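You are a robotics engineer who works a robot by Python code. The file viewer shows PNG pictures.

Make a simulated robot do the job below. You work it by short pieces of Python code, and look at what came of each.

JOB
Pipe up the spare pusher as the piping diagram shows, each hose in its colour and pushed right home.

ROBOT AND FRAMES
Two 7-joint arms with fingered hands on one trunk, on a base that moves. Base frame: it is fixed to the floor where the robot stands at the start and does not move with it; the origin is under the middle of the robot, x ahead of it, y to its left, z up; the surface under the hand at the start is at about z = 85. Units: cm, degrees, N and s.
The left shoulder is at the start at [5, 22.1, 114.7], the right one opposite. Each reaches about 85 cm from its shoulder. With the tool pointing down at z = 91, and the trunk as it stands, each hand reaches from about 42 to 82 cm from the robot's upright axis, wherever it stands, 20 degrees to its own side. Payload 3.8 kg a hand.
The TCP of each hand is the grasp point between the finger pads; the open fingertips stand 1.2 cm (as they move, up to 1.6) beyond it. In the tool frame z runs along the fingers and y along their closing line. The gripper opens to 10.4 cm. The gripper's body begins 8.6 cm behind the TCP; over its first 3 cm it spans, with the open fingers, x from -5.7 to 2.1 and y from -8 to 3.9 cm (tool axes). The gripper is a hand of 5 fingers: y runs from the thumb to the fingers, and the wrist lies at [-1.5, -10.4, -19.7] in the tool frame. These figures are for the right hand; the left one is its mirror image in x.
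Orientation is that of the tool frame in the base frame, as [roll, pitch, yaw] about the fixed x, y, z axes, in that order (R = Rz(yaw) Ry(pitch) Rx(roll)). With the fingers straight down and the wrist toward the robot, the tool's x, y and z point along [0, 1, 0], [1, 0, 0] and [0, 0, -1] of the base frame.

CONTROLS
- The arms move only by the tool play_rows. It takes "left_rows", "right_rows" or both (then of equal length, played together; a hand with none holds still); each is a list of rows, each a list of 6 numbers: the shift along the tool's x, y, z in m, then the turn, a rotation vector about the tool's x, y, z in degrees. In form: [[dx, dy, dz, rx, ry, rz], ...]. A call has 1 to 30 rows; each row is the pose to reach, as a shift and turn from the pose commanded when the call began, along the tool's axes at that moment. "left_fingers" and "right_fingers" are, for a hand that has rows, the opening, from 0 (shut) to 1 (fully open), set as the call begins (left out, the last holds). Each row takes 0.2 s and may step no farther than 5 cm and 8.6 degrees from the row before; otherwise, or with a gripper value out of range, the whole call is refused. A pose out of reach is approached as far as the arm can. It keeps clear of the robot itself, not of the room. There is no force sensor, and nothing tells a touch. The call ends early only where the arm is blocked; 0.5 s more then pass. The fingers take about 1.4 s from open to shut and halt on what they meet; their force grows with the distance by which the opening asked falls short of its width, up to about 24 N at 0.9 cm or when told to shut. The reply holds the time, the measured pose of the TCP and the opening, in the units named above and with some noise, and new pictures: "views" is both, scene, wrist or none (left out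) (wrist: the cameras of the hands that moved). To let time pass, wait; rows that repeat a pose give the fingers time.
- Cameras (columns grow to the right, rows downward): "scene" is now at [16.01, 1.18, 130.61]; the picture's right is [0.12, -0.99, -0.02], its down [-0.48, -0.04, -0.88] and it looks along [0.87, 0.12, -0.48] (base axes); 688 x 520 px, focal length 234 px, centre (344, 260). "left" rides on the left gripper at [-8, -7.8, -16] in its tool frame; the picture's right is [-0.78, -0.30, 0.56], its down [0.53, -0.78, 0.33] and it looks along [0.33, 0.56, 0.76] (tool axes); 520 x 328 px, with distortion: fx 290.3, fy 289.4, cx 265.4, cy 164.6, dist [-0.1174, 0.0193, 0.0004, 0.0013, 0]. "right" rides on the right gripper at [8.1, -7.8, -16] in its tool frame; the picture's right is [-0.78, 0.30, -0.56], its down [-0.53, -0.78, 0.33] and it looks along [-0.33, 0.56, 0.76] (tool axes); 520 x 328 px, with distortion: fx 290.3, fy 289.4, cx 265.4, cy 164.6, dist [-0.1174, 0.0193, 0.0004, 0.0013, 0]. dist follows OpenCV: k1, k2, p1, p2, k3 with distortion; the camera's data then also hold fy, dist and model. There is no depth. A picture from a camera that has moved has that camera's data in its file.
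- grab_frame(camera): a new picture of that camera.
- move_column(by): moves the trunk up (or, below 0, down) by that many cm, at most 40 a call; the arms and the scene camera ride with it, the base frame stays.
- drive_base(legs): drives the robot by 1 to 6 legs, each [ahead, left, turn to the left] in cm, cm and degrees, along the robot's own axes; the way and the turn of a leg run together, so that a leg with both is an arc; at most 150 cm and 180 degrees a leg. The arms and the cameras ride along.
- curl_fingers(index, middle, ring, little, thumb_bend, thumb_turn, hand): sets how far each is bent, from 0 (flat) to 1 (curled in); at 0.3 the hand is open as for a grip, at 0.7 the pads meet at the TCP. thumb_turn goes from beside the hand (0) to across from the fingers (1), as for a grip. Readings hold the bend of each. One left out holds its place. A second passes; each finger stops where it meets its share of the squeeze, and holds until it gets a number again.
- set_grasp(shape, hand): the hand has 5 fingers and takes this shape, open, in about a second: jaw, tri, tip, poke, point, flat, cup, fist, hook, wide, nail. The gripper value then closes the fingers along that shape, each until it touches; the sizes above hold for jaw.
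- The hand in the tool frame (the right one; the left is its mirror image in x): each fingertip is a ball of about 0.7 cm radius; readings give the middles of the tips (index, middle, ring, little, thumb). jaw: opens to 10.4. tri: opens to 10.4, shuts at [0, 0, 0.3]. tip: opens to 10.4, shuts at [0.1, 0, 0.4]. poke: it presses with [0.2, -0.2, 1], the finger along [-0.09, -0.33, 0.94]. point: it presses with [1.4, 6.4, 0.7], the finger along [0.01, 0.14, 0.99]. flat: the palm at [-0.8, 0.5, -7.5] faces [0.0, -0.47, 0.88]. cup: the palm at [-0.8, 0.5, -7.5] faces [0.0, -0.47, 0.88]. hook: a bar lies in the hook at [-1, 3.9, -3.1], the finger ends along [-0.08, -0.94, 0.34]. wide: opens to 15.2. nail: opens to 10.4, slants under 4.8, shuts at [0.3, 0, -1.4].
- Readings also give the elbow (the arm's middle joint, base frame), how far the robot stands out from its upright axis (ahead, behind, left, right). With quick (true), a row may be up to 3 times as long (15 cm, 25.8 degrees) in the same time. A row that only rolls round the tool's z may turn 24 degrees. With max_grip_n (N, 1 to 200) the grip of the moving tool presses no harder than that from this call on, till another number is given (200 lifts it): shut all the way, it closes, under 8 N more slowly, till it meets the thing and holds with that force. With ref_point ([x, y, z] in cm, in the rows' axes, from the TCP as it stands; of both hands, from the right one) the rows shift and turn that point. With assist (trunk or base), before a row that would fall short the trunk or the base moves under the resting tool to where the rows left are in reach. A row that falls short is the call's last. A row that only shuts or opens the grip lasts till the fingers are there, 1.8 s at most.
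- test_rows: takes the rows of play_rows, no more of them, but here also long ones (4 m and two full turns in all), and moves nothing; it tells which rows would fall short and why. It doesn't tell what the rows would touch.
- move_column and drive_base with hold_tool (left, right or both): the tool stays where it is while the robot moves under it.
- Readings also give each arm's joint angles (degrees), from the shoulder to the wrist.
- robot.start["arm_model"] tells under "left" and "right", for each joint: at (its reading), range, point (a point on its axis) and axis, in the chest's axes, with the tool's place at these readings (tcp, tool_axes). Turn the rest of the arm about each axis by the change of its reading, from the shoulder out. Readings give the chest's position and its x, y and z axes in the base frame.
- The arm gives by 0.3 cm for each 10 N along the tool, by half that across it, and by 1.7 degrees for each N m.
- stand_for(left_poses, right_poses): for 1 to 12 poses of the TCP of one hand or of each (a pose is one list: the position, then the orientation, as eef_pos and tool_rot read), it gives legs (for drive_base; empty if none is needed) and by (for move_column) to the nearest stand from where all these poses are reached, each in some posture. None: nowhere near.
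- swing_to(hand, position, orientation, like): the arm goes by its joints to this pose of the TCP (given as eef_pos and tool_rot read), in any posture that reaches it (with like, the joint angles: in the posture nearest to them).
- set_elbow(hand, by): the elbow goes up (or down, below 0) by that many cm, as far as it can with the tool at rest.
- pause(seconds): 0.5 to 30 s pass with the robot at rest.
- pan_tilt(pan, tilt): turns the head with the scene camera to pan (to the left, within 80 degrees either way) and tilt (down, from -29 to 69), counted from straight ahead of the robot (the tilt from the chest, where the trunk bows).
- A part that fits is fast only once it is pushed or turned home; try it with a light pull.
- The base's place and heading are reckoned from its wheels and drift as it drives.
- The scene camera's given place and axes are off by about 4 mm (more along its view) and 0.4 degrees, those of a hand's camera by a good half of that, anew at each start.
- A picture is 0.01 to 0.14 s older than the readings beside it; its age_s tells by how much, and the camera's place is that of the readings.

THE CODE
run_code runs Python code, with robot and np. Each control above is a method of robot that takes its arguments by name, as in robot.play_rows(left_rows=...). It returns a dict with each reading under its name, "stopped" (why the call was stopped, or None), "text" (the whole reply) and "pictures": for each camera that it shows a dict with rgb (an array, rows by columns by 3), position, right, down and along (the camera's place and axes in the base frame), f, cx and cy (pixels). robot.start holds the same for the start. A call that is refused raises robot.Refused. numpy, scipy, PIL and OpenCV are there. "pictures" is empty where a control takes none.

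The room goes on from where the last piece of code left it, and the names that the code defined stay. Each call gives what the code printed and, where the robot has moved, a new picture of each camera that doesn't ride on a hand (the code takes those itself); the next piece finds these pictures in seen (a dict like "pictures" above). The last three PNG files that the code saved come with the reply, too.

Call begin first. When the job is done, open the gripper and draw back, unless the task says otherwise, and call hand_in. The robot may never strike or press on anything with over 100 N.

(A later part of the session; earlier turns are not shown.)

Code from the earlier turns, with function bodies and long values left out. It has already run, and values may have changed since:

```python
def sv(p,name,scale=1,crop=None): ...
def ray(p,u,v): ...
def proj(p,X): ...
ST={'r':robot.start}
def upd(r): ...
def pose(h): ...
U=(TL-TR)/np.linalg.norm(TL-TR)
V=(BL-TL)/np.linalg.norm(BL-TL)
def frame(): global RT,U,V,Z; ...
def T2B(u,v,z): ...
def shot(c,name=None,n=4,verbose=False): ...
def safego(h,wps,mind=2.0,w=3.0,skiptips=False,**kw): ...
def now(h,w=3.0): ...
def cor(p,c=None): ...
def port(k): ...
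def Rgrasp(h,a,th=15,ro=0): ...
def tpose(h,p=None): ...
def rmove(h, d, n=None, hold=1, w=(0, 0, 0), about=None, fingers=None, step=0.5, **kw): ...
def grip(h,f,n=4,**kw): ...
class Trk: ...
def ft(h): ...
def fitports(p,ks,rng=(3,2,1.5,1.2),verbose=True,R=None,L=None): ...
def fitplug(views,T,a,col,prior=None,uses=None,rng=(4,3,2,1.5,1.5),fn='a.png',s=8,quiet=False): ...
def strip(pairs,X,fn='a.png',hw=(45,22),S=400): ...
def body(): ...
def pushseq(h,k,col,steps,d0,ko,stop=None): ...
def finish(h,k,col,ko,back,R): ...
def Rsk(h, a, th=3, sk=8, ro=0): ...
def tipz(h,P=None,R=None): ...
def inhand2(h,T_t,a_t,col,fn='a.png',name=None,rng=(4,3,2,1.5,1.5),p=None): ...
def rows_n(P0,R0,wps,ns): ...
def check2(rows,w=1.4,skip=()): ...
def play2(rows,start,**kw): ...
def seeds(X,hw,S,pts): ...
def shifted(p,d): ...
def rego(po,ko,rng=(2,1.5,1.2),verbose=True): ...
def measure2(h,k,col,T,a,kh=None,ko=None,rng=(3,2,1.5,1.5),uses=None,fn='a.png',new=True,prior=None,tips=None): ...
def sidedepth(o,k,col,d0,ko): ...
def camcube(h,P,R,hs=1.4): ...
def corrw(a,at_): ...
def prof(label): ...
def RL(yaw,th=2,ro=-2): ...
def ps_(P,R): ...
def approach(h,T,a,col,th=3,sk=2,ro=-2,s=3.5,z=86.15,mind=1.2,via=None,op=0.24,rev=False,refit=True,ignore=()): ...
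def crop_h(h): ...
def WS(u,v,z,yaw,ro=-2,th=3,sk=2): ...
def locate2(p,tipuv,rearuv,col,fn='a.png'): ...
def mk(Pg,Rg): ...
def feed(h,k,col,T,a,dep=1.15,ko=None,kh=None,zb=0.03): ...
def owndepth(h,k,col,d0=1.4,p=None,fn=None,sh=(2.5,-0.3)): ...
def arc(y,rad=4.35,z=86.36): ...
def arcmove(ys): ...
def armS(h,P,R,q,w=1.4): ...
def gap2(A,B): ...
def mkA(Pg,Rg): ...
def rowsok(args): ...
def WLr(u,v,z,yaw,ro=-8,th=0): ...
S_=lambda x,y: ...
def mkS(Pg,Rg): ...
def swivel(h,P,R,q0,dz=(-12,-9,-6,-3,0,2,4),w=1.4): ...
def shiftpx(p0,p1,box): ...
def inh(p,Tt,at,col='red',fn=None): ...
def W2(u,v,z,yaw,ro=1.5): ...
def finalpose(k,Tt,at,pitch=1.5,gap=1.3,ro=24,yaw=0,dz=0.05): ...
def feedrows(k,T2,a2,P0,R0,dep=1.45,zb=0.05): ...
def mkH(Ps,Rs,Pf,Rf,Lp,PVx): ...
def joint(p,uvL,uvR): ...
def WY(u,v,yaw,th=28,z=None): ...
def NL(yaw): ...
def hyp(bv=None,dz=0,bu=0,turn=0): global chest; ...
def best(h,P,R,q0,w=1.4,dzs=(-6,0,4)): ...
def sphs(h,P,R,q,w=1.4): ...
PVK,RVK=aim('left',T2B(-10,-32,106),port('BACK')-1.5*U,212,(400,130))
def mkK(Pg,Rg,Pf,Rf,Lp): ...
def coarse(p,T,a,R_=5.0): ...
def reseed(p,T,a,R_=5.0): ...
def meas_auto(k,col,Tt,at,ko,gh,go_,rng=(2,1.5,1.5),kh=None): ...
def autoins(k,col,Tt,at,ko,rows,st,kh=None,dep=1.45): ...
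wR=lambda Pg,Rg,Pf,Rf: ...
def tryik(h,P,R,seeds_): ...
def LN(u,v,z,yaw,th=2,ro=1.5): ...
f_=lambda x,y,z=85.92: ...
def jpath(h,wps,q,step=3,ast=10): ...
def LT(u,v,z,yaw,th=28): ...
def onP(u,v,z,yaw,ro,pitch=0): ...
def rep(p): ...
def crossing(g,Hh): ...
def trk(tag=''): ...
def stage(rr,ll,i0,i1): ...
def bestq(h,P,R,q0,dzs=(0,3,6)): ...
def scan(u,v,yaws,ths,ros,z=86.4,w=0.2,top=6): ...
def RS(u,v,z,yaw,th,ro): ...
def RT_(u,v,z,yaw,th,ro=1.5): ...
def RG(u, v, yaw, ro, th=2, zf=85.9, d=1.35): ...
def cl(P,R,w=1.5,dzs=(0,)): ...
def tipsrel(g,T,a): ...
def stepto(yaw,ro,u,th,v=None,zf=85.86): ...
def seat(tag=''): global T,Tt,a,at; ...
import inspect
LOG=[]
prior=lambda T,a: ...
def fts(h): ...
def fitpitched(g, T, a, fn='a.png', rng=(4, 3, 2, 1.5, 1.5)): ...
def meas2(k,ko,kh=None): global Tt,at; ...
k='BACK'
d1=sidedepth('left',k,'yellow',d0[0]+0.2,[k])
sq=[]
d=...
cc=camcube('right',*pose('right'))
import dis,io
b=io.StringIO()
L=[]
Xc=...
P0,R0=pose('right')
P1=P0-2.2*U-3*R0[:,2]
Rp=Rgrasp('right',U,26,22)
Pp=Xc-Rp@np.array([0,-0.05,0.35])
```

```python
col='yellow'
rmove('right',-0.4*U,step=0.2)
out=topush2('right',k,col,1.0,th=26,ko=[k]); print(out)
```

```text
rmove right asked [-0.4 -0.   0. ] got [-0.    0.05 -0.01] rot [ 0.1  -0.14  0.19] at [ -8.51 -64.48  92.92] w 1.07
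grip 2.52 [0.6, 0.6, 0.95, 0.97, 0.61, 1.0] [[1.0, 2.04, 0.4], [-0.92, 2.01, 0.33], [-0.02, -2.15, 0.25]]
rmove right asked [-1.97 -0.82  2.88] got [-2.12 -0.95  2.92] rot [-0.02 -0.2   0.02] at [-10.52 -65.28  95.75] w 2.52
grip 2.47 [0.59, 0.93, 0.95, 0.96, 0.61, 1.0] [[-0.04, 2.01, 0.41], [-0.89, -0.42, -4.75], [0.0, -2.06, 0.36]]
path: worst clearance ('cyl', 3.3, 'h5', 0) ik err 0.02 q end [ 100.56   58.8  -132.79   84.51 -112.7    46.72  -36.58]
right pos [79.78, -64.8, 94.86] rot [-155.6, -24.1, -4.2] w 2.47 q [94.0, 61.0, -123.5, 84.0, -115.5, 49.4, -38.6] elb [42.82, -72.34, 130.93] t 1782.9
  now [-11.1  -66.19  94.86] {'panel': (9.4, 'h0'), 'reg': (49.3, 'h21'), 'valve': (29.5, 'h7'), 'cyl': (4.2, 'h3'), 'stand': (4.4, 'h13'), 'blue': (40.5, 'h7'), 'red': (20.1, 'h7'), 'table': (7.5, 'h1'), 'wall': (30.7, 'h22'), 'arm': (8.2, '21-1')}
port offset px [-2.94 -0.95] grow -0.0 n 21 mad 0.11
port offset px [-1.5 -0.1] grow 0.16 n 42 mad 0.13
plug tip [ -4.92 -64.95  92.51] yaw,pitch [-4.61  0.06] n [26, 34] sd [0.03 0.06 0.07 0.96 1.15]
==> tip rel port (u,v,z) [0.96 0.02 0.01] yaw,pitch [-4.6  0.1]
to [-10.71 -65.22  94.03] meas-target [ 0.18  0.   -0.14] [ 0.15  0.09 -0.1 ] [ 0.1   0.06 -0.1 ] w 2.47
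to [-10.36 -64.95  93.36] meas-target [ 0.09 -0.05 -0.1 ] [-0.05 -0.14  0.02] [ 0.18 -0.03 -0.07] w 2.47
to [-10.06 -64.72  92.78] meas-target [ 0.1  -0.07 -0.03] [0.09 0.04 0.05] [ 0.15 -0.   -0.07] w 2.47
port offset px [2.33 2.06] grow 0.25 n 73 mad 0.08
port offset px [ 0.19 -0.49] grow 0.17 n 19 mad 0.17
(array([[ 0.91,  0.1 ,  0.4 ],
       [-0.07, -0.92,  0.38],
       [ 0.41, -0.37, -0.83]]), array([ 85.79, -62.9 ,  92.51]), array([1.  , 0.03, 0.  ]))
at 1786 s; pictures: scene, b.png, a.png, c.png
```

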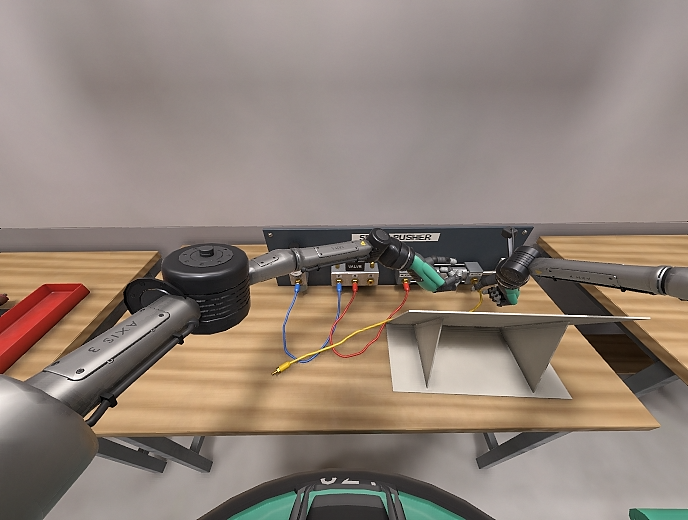

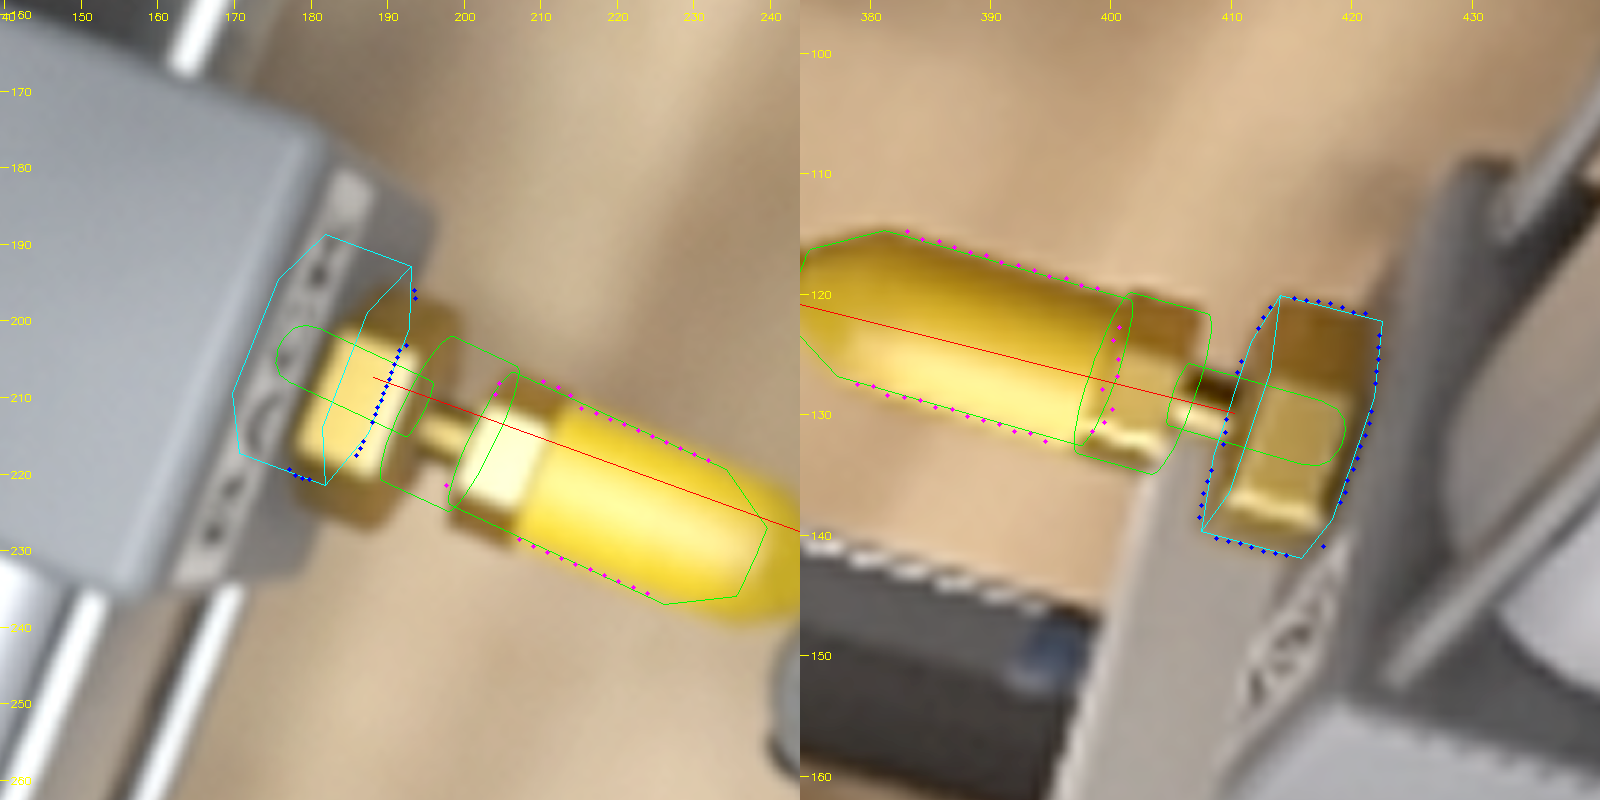

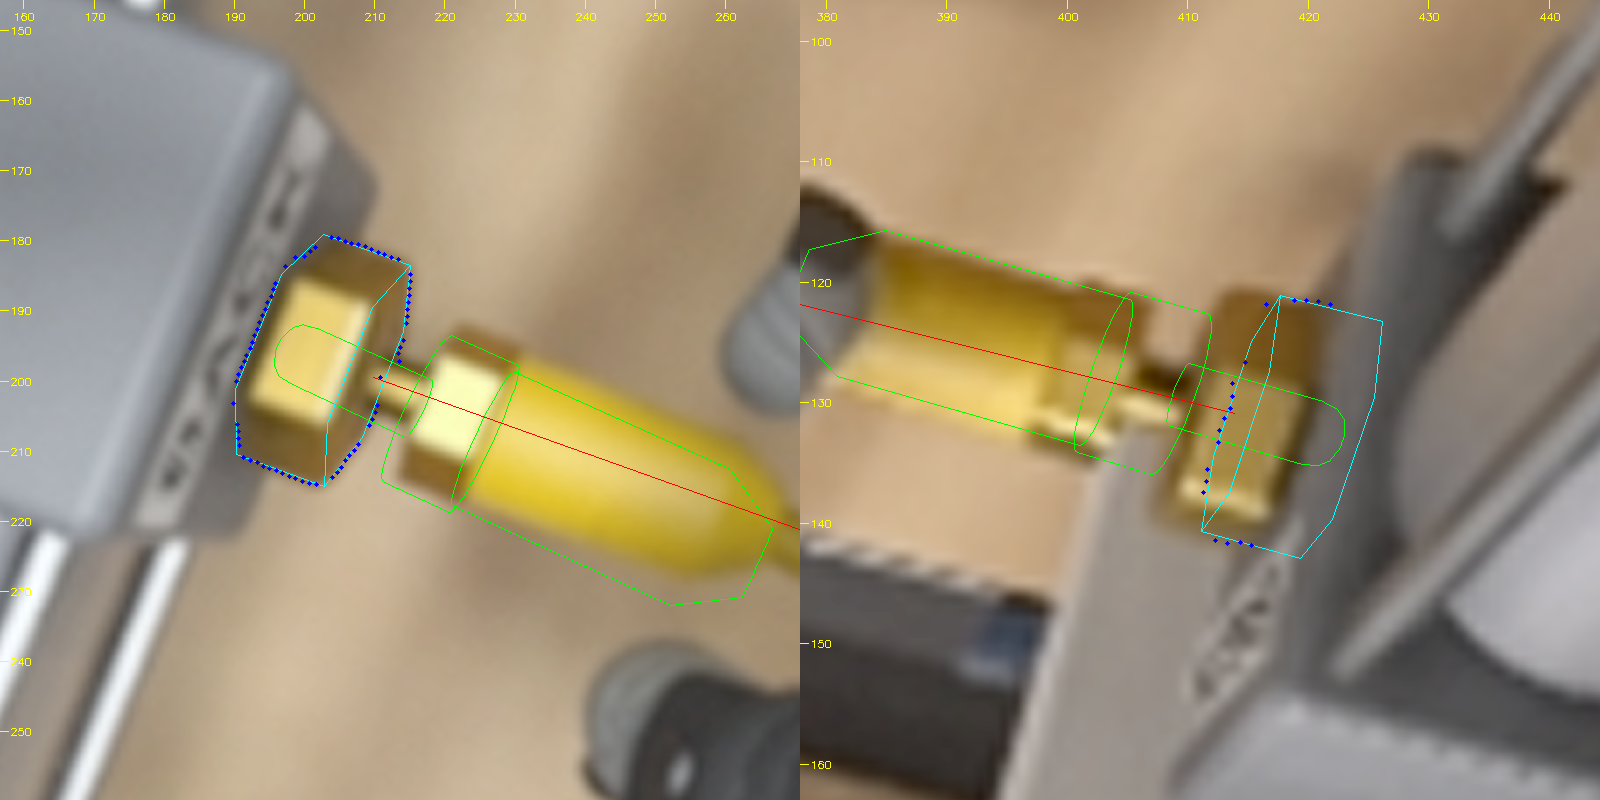

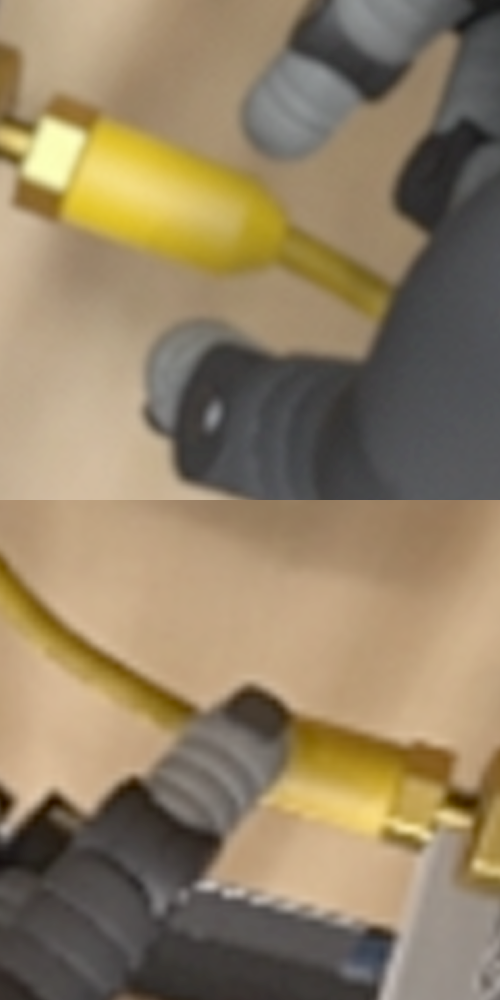

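```python
def relplug(k,d0,sh,ko):
    gh=shot('right',n=2); go_=shot('left',n=2); P,R=tpose('right',gh); pc=cor(gh)
    qh=fitports(shifted(pc,sh),[k],rng=(4,3,2,1.5,1.2)); qo=rego(go_,ko,rng=(3,2,1.5,1.2))
    prior=lambda T,a:(RT.T@(T-port(k)))[1:]/0.04
    T,a=fitplug([qh,qo],port(k)+d0*U,U,col,prior,[('sleeve',),('sleeve',)],rng=(4,3,2,1.5),fn='b.png')
    X=T-5.0*a; o,d=ray(pc,*proj(qh,X)); Xh=o+d*((X-o)@d)/(d@d)
    print('rear point in tool',R.T@(Xh-P),'shift',RT.T@(Xh-X),'px',proj(qh,X)-proj(pc,X))
    return T,a,Xh,P,R,gh,go_,qo
T,a,Xh,P,R,gh,go_,qo=relplug(k,0.96,(4.8,1.8),[k])
f=np.array(ST['r']['right_fingertips'])[[0,4]]; Pm=P-(Xh-(T-5*a))
print([proj(qo,Pm+R@x) for x in f]); sv(go_,'a.png',10,(350,95,430,150))
```

```text
port offset px [-2.48  0.29] grow 0.25 n 72 mad 0.07
port offset px [-1.45 -0.1 ] grow 0.16 n 43 mad 0.11
plug tip [ -4.92 -64.95  92.5 ] yaw,pitch [-0.99  1.24] n [35, 33] sd [0.02 0.05 0.07 0.79 1.26]
rear point in tool [-0.28  0.13  0.22] shift [-0.2   0.08  0.  ] px [2.32 2.09]
[array([376.69, 120.09]), array([377.28, 120.35])]
at 1786 s; pictures: b.png, a.png
```

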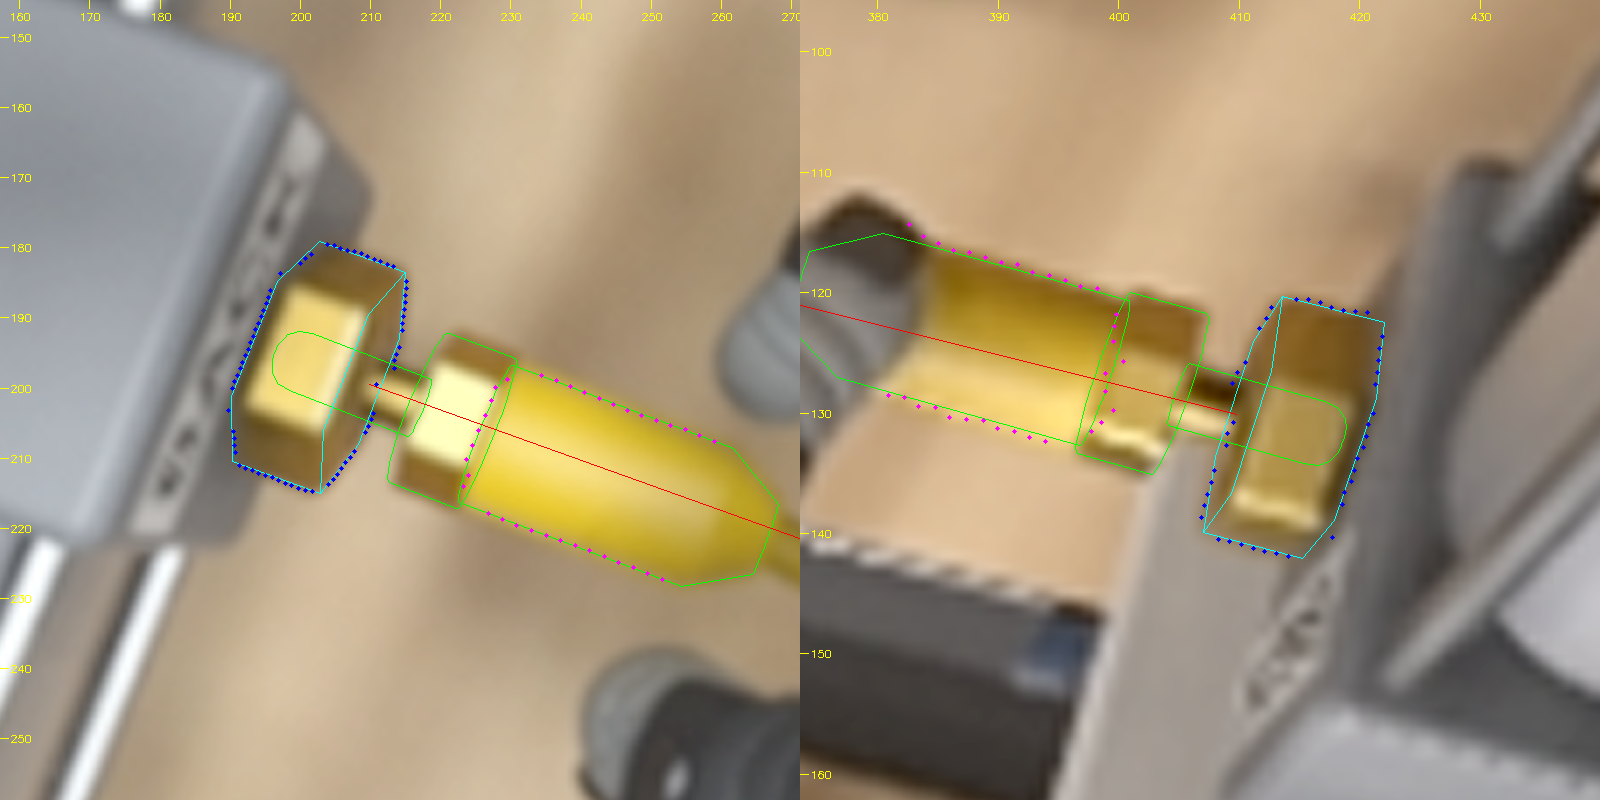

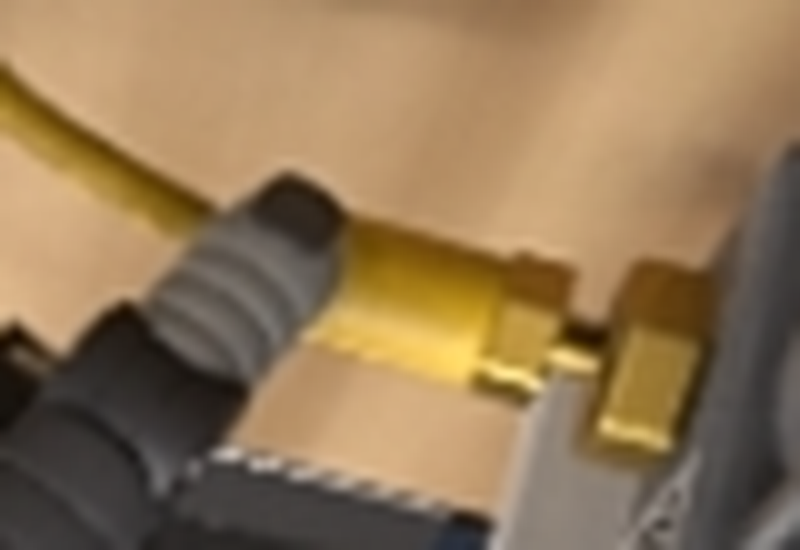

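```python
tk=Trk('right'); P,R=tk.est(); tk.to(P+R@np.array([-0.28,0.18,-0.18]),step=0.2)
s1=(shot('right',n=1),shot('left',n=1))
grip('right',0,8,max_grip_n=20); s2=(shot('right',n=1),shot('left',n=1)); print(sidedepth('left',k,col,0.96,[k])[:2])
strip([s1,s2],port(k)-2.5*U,'a.png',hw=(50,35),S=600)
```

```text
to [-10.29 -64.91  92.76] meas-target [ 0.06 -0.   -0.09] [-0.14 -0.15 -0.15] [-0.02 -0.03  0.01] w 2.47
grip 0.2 [0.7, 1.0, 1.0, 1.0, 0.68, 1.0] [[0.23, 0.63, 0.39], [-0.83, -0.18, -5.84], [-0.04, -1.03, 0.32]]
(np.float64(0.90876587907518), np.float64(1.5336712842560625))
at 1790 s; pictures: scene, a.png
```

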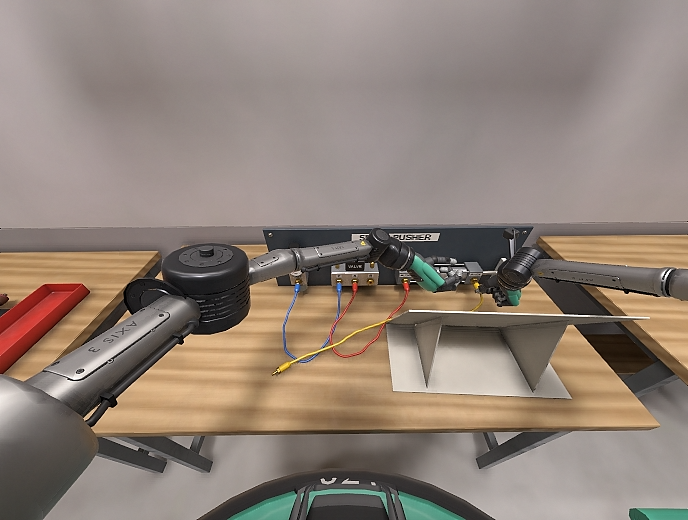

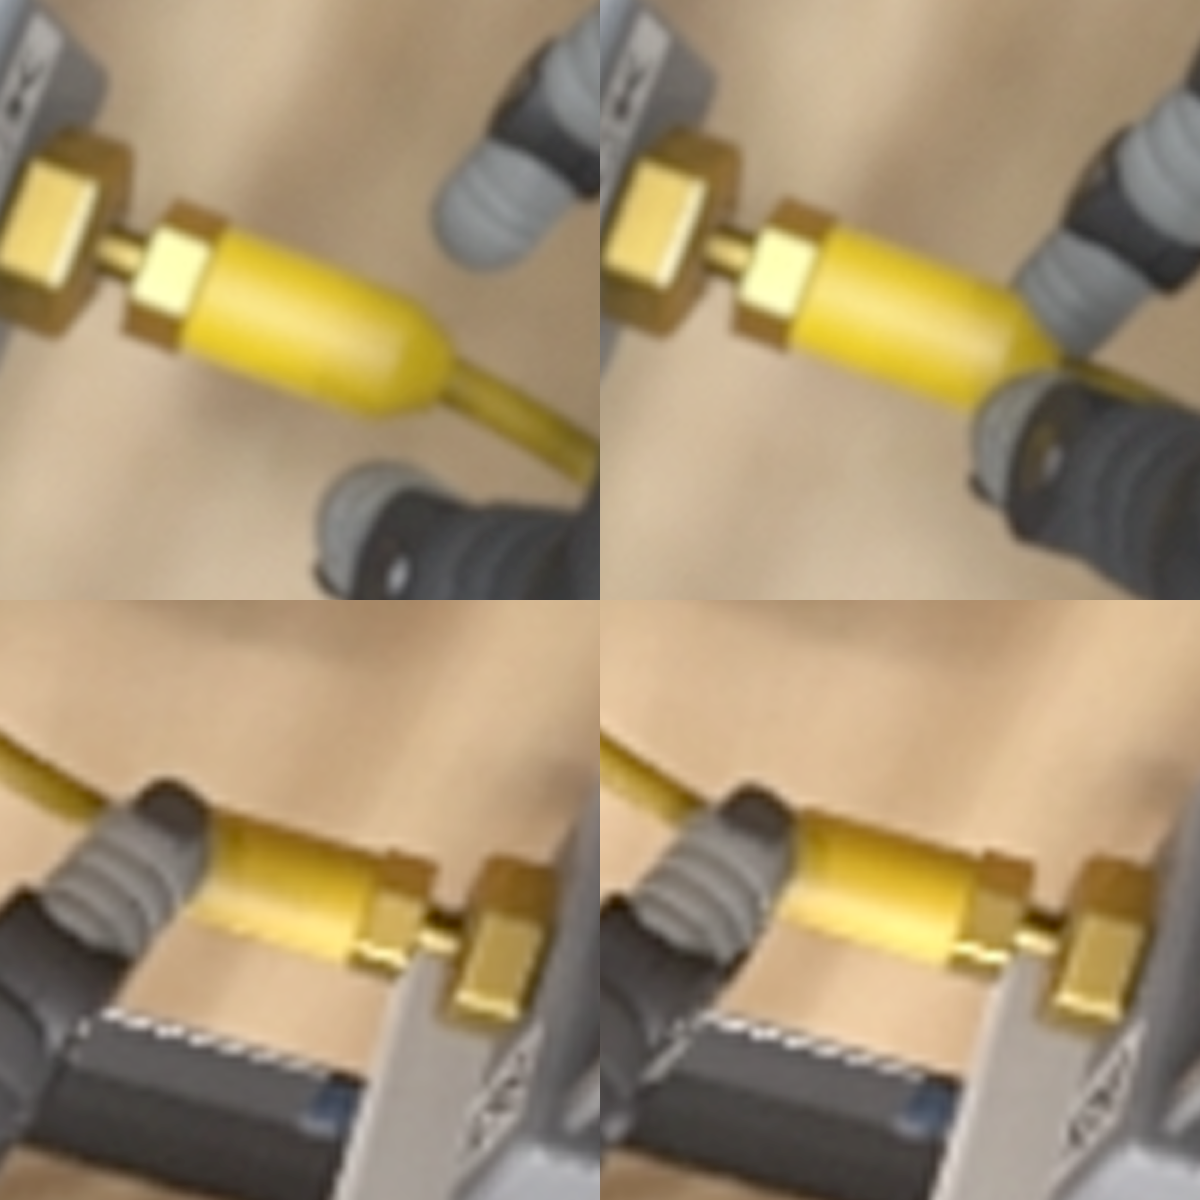

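```python
d=pushseq('right',k,col,[(0.45,0,0.1),(0.45,0,0.08),(0.25,0,0)],0.95,[k],stop=1.42)
```

```text
rmove right asked [0.45 0.   0.1 ] got [ 0.01  0.04 -0.05] rot [-0.    0.31  0.01] at [-10.45 -64.95  92.66] w 0.01
   depth 0.95 pitch 1.5 chest -0.0129 [[0.09, 0.56, 0.41], [-0.15, -0.98, 0.28]]
rmove right asked [0.45 0.   0.08] got [ 0.18 -0.09  0.17] rot [-0.01  0.1  -0.2 ] at [-10.28 -65.04  92.83] w 0.01
   depth 1.07 pitch 1.2 chest -0.0118 [[0.09, 0.56, 0.41], [-0.15, -0.98, 0.28]]
rmove right asked [ 0.25 -0.    0.  ] got [0.37 0.06 0.2 ] rot [-0.01 -0.05  0.21] at [ -9.9  -64.98  93.02] w 0.01
   depth 1.43 pitch -0.5 chest -0.0123 [[0.09, 0.56, 0.41], [-0.15, -0.98, 0.28]]
at 1793 s; pictures: scene, a.png
```

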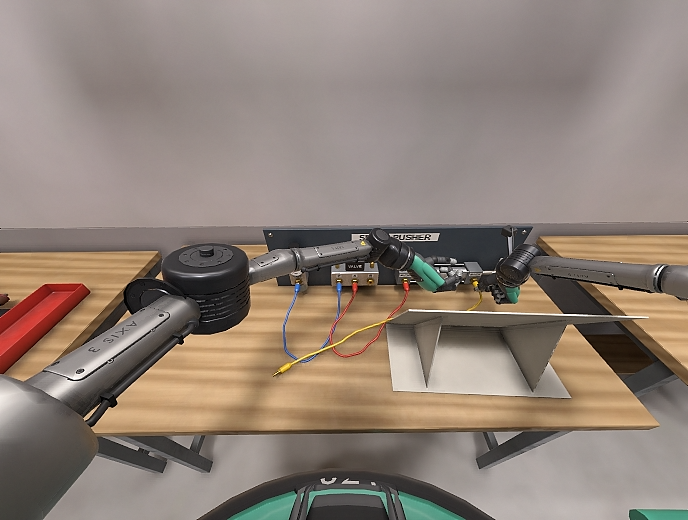

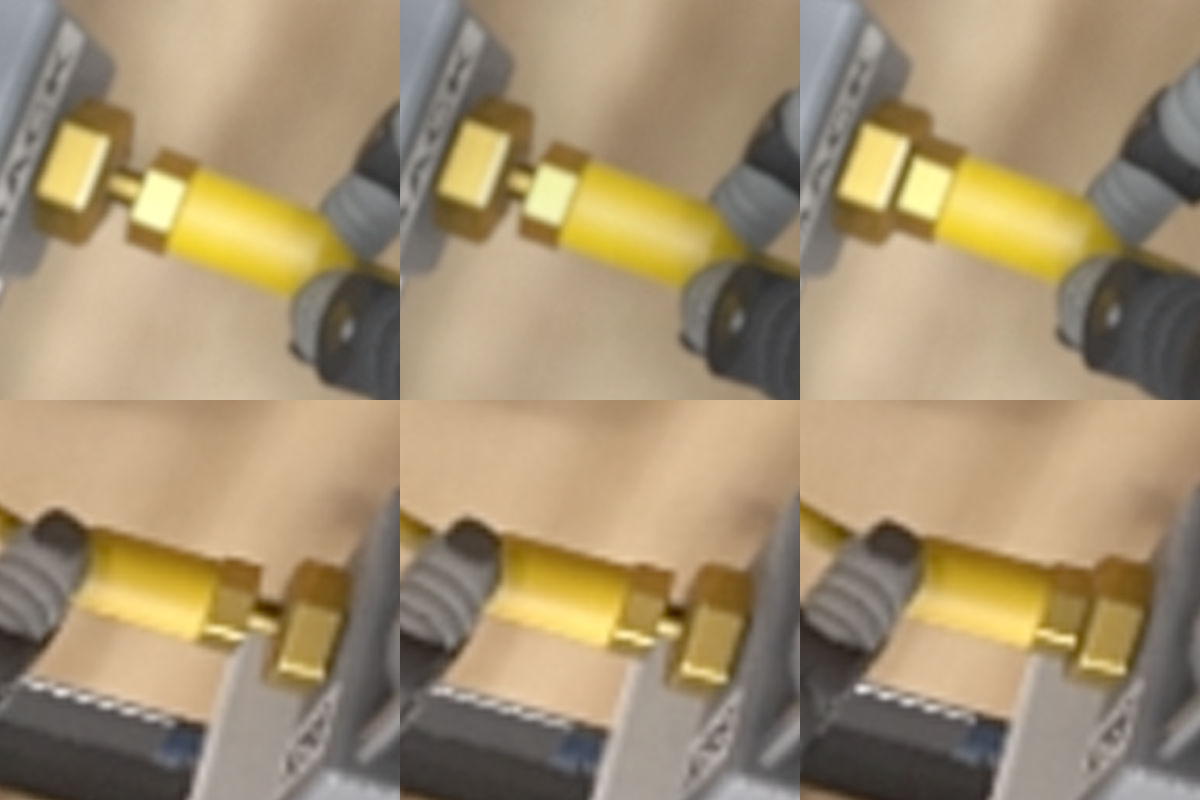

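```python
print(owndepth('right',k,col,1.44,sh=(2.4,2.0)))
sq=[]
for s_ in [(0.16,0,-0.08),(0.14,0,-0.03),(0.12,0,0)]:
    rmove('right',RT@np.array(s_,float),step=0.15,hold=1); p=shot('right',n=2); dd=sidedepth('left',k,col,1.45,[k]); print(owndepth('right',k,col,1.45,p=p,sh=(2.4,2.0),fn='b.png'),dd[:2],ft('right')); sq.append((p,dd[2]))
strip(sq,port(k)-1.2*U,'a.png',hw=(36,24),S=450)
```

```text
(1.407, array([-1.3, -0.1]))
rmove right asked [ 0.16  0.   -0.08] got [ 0.02 -0.04 -0.04] rot [-0.05  0.04 -0.01] at [ -9.88 -65.02  92.98] w 0.01
(1.41, array([-1., -0.])) (np.float64(1.4486279911658149), np.float64(-0.02676567049920888)) [[0.09, 0.56, 0.41], [-0.15, -0.98, 0.28]]
rmove right asked [ 0.14  0.   -0.03] got [ 0.   -0.   -0.01] rot [-0.    0.02  0.01] at [ -9.87 -65.02  92.97] w 0.01
(1.496, array([-0.1,  0. ])) (np.float64(1.4498133001217552), np.float64(0.016258831134096055)) [[0.09, 0.56, 0.41], [-0.15, -0.98, 0.28]]
rmove right asked [ 0.12 -0.    0.  ] got [ 0.01 -0.01  0.  ] rot [-0.02  0.04  0.01] at [ -9.75 -65.12  92.75] w 0.01
(1.507, array([-0.2,  0.2])) (np.float64(1.4498316384528351), np.float64(0.09600621701020777)) [[0.09, 0.56, 0.41], [-0.15, -0.98, 0.28]]
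at 1795 s; pictures: scene, b.png, a.png
```

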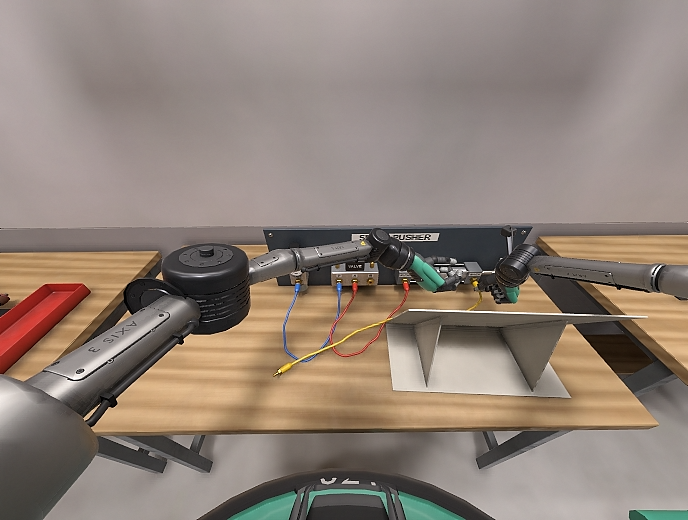

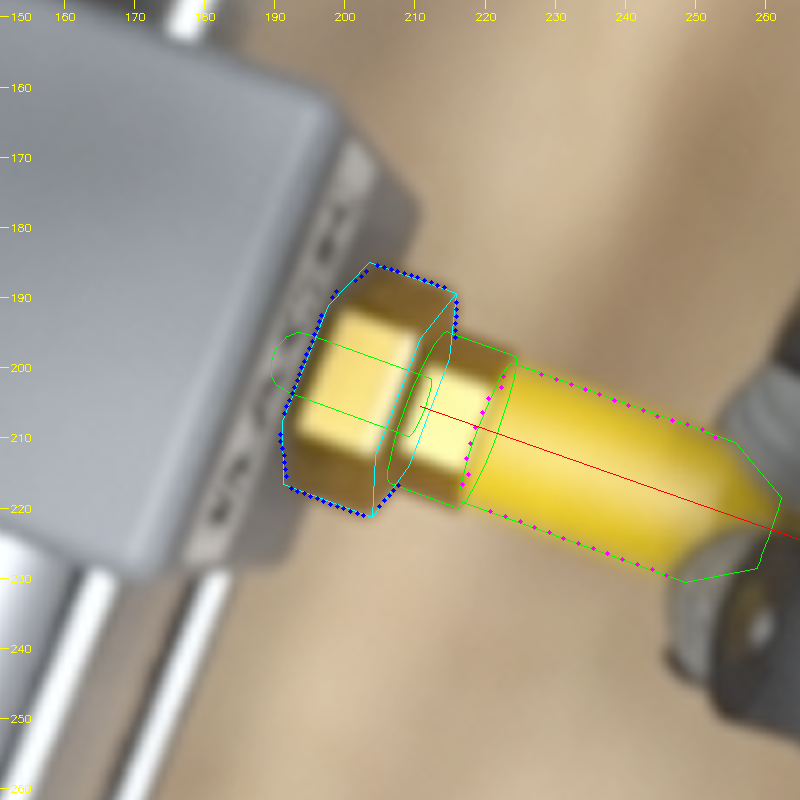

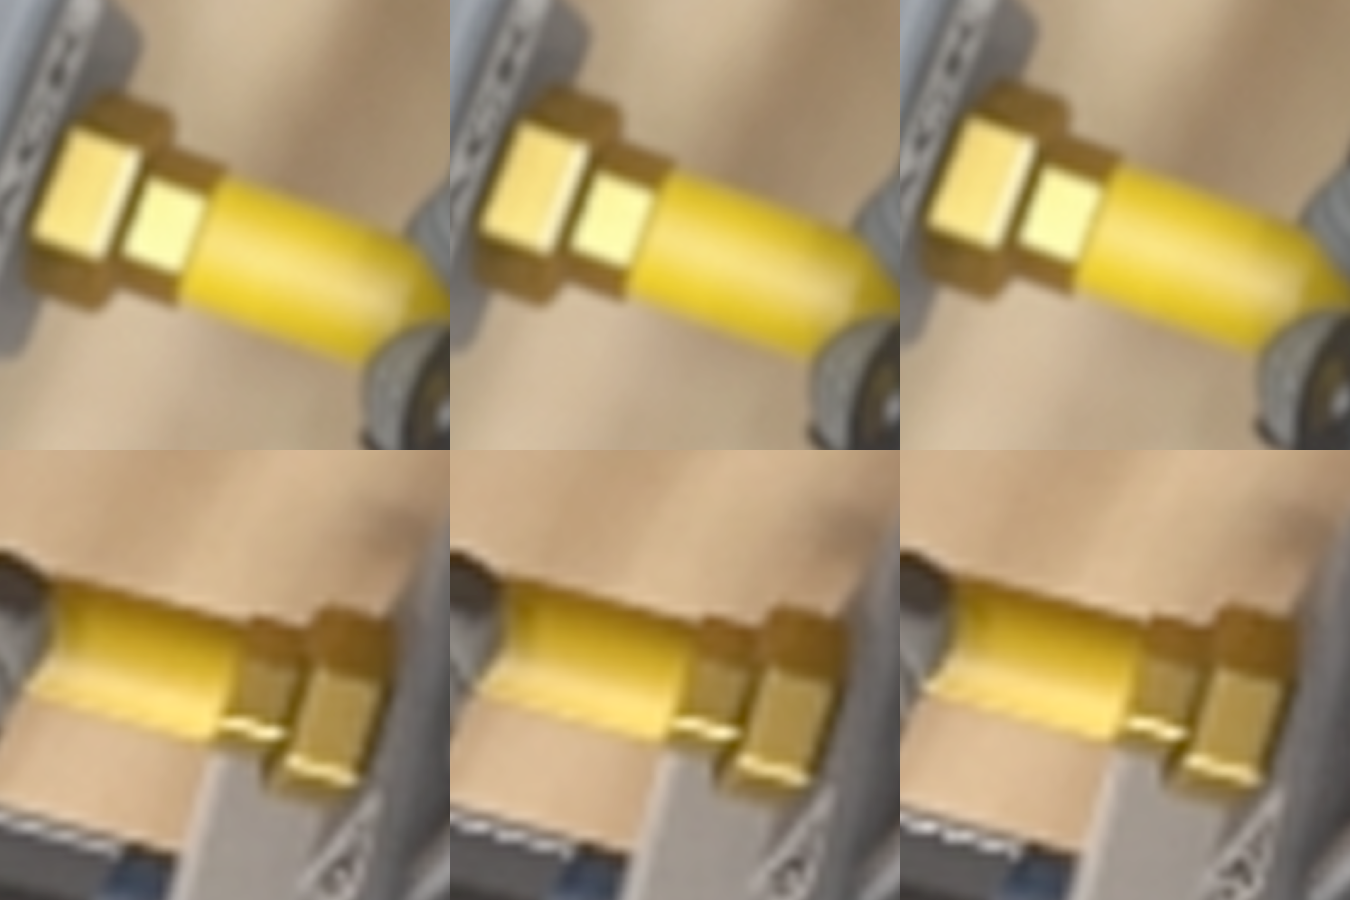

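```python
rmove('right',0.1*U,step=0.15,hold=2); print(owndepth('right',k,col,1.48,sh=(2.4,2.0)))
finish('right',k,col,[k],0.85,out[0]); print(owndepth('right',k,col,1.48,sh=(2.4,2.0),fn='b.png')); now('right',2.5)
```

```text
rmove right asked [0.1 0.  0. ] got [-0.04  0.03  0.02] rot [-0.    0.04  0.1 ] at [ -9.8  -65.09  92.77] w 0.01
(1.497, array([-0.1,  0.1]))
rmove right asked [-0.85 -0.    0.  ] got [-0.    0.1   0.04] rot [ 0.05 -0.35 -0.01] at [ -9.8  -64.99  92.8 ] w 0.01
grip 2.9 [0.59, 0.93, 0.95, 0.96, 0.6, 1.0] [[0.08, 2.07, 0.38], [-0.98, -0.4, -4.68], [0.02, -2.11, 0.28]]
released: depth 1.45
to [ -8.22 -65.15  92.81] meas-target [ 0.02  0.01 -0.07] [ 0.03  0.07 -0.02] [-0.35 -0.01 -0.  ] w 2.89
grip 0.99 [0.68, 1.0, 1.0, 1.0, 0.64, 1.0] [[0.14, 0.92, 0.38], [-0.85, -0.26, -5.72], [-0.04, -1.62, 0.32]]
rmove right asked [-0.3 -0.   0. ] got [-0.04 -0.02  0.07] rot [ 0.05 -0.01 -0.05] at [ -8.26 -65.19  92.86] w 0.98
rmove right asked [0.3 0.  0. ] got [ 0.01  0.07 -0.14] rot [0.02 0.   0.08] at [ -8.25 -65.12  92.72] w 0.98
grip 2.44 [0.59, 0.93, 0.95, 0.96, 0.61, 1.0] [[0.11, 1.92, 0.47], [-0.89, -0.37, -4.67], [0.01, -2.09, 0.3]]
rmove right asked [-1.54 -1.16  2.92] got [-1.47 -1.13  3.06] rot [0.06 0.16 0.02] at [ -9.7  -66.28  95.78] w 2.44
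pull test depths 1.59 1.58 1.46
(1.512, array([-0. , -0.2]))
  now [ -9.66 -66.28  95.67] {'panel': (7.9, 'h0'), 'reg': (49.0, 'h21'), 'valve': (29.3, 'h7'), 'cyl': (3.0, 'h5'), 'stand': (5.6, 'fa6'), 'blue': (40.7, 'h7'), 'red': (20.3, 'h7'), 'table': (8.3, 'h1'), 'wall': (29.3, 'h22'), 'arm': (8.3, '21-1')}
at 1808 s; pictures: scene, a.png, b.png
```

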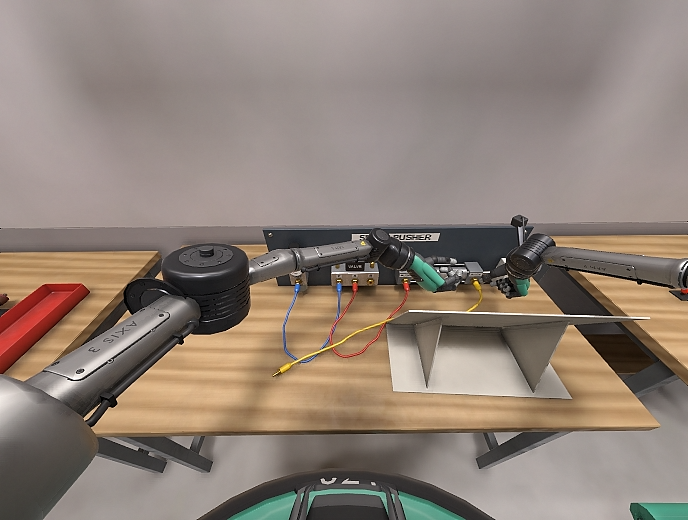

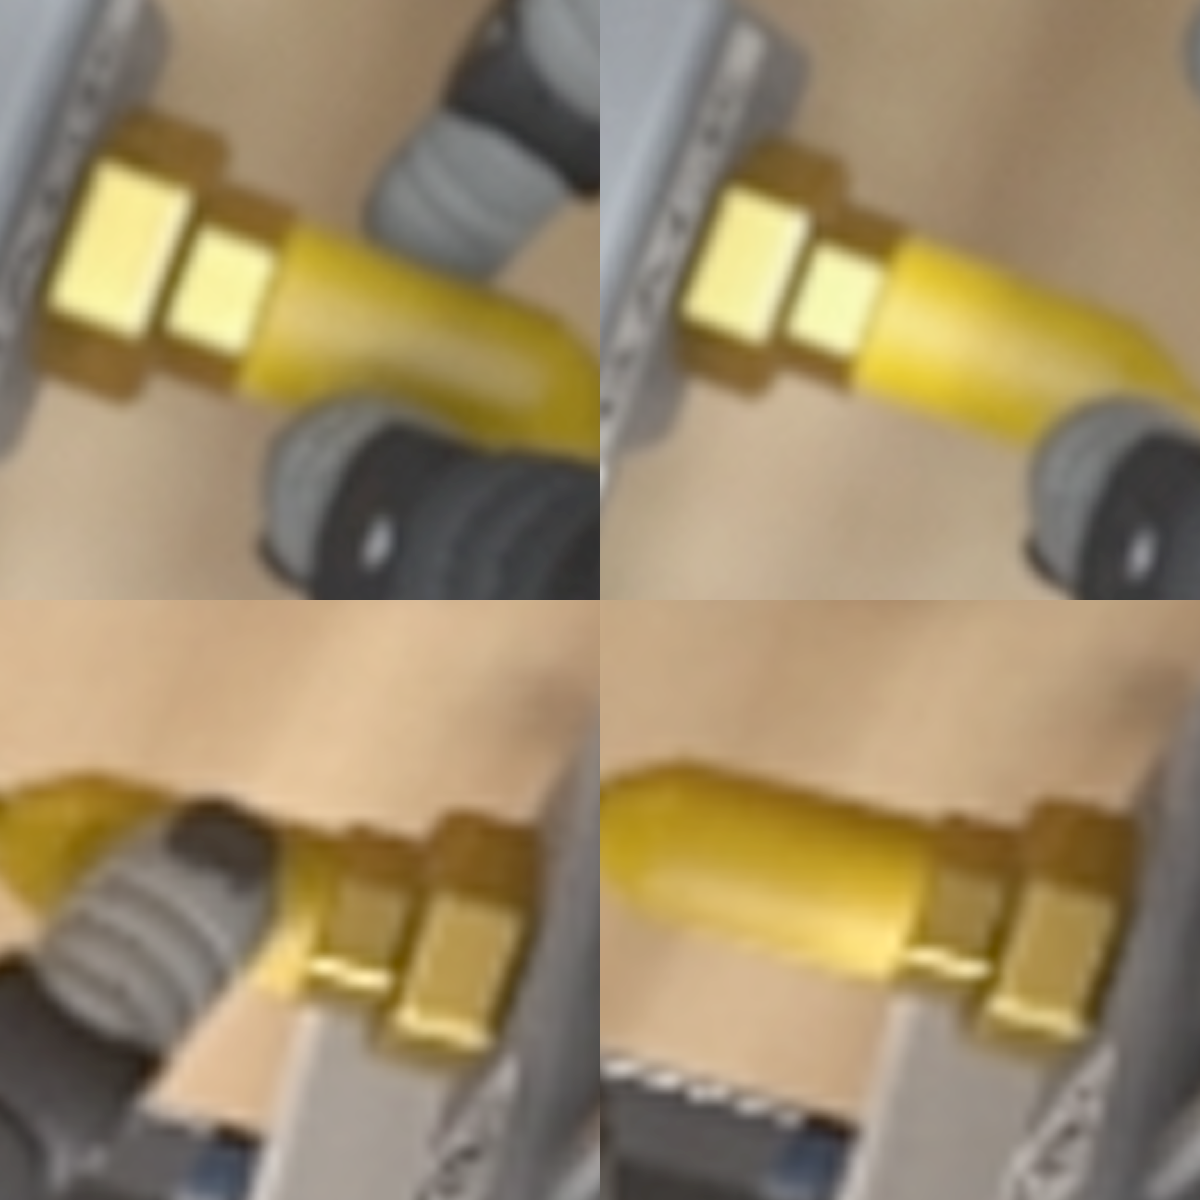

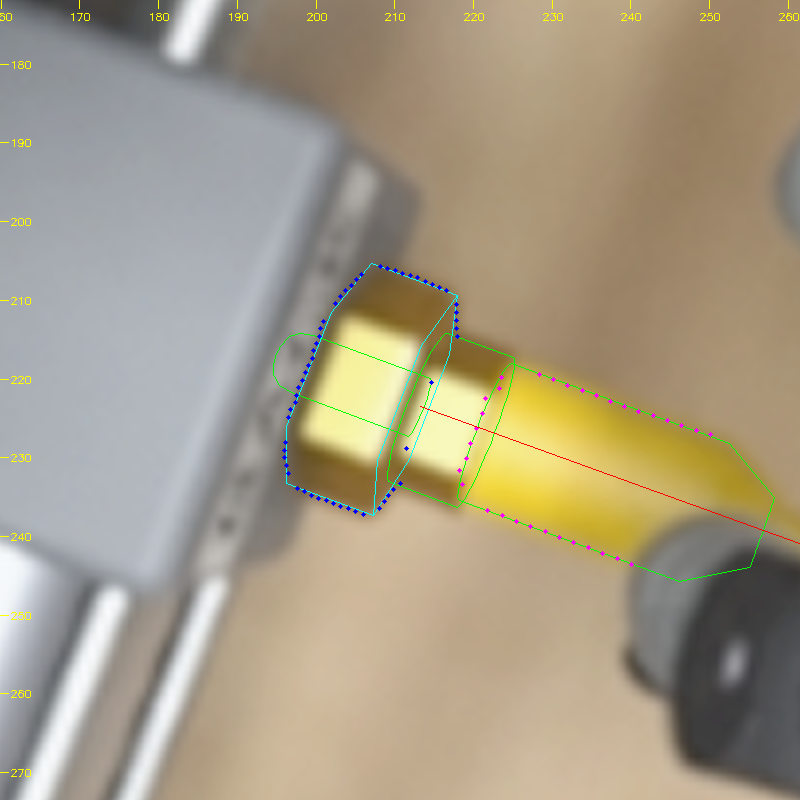

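```python
r=safego('left',[(PVK+V*12+[0,0,2],RVK),(T2B(-15,-26,109),RVK)],2.0,1.5); assert r
P,R=pose('right'); r=safego('right',[(P+[0,0,6]-1*U,R),(P+[0,0,20]-3*U,R)],2.0,2.5); assert r
upd(robot.set_grasp(shape='tri',hand='right')); grip('right',0.24,5)
sc=shot('scene',n=4); sv(sc,'a.png',4,(250,260,520,400))
```

```text
path: worst clearance ('reg', 3.3, 'h22', 7) ik err 0.01 q end [ 79.24  40.73 -97.55  84.43 -26.53  47.6  -38.06]
left pos [71.67, -25.03, 108.88] rot [-89.0, -45.2, -153.0] w 1.28 q [79.4, 41.2, -97.2, 84.7, -26.8, 48.0, -37.8] elb [41.76, 13.74, 126.22] t 1810.9
path: worst clearance ('cyl', 3.3, 'h3', 0) ik err 0.0 q end [ 115.5    71.9  -112.94   95.99 -106.88   77.17  -52.68]
right pos [78.42, -65.37, 115.86] rot [-156.1, -24.1, -4.0] w 2.44 q [112.3, 72.4, -109.6, 95.8, -107.8, 77.7, -53.1] elb [37.59, -75.4, 135.19] t 1813.0
grip 2.43 [0.6, 0.61, 0.95, 0.96, 0.61, 1.0] [[0.81, 2.0, 0.4], [-0.97, 1.88, 0.4], [-0.03, -2.08, 0.28]]
at 1816 s; pictures: scene, a.png
```

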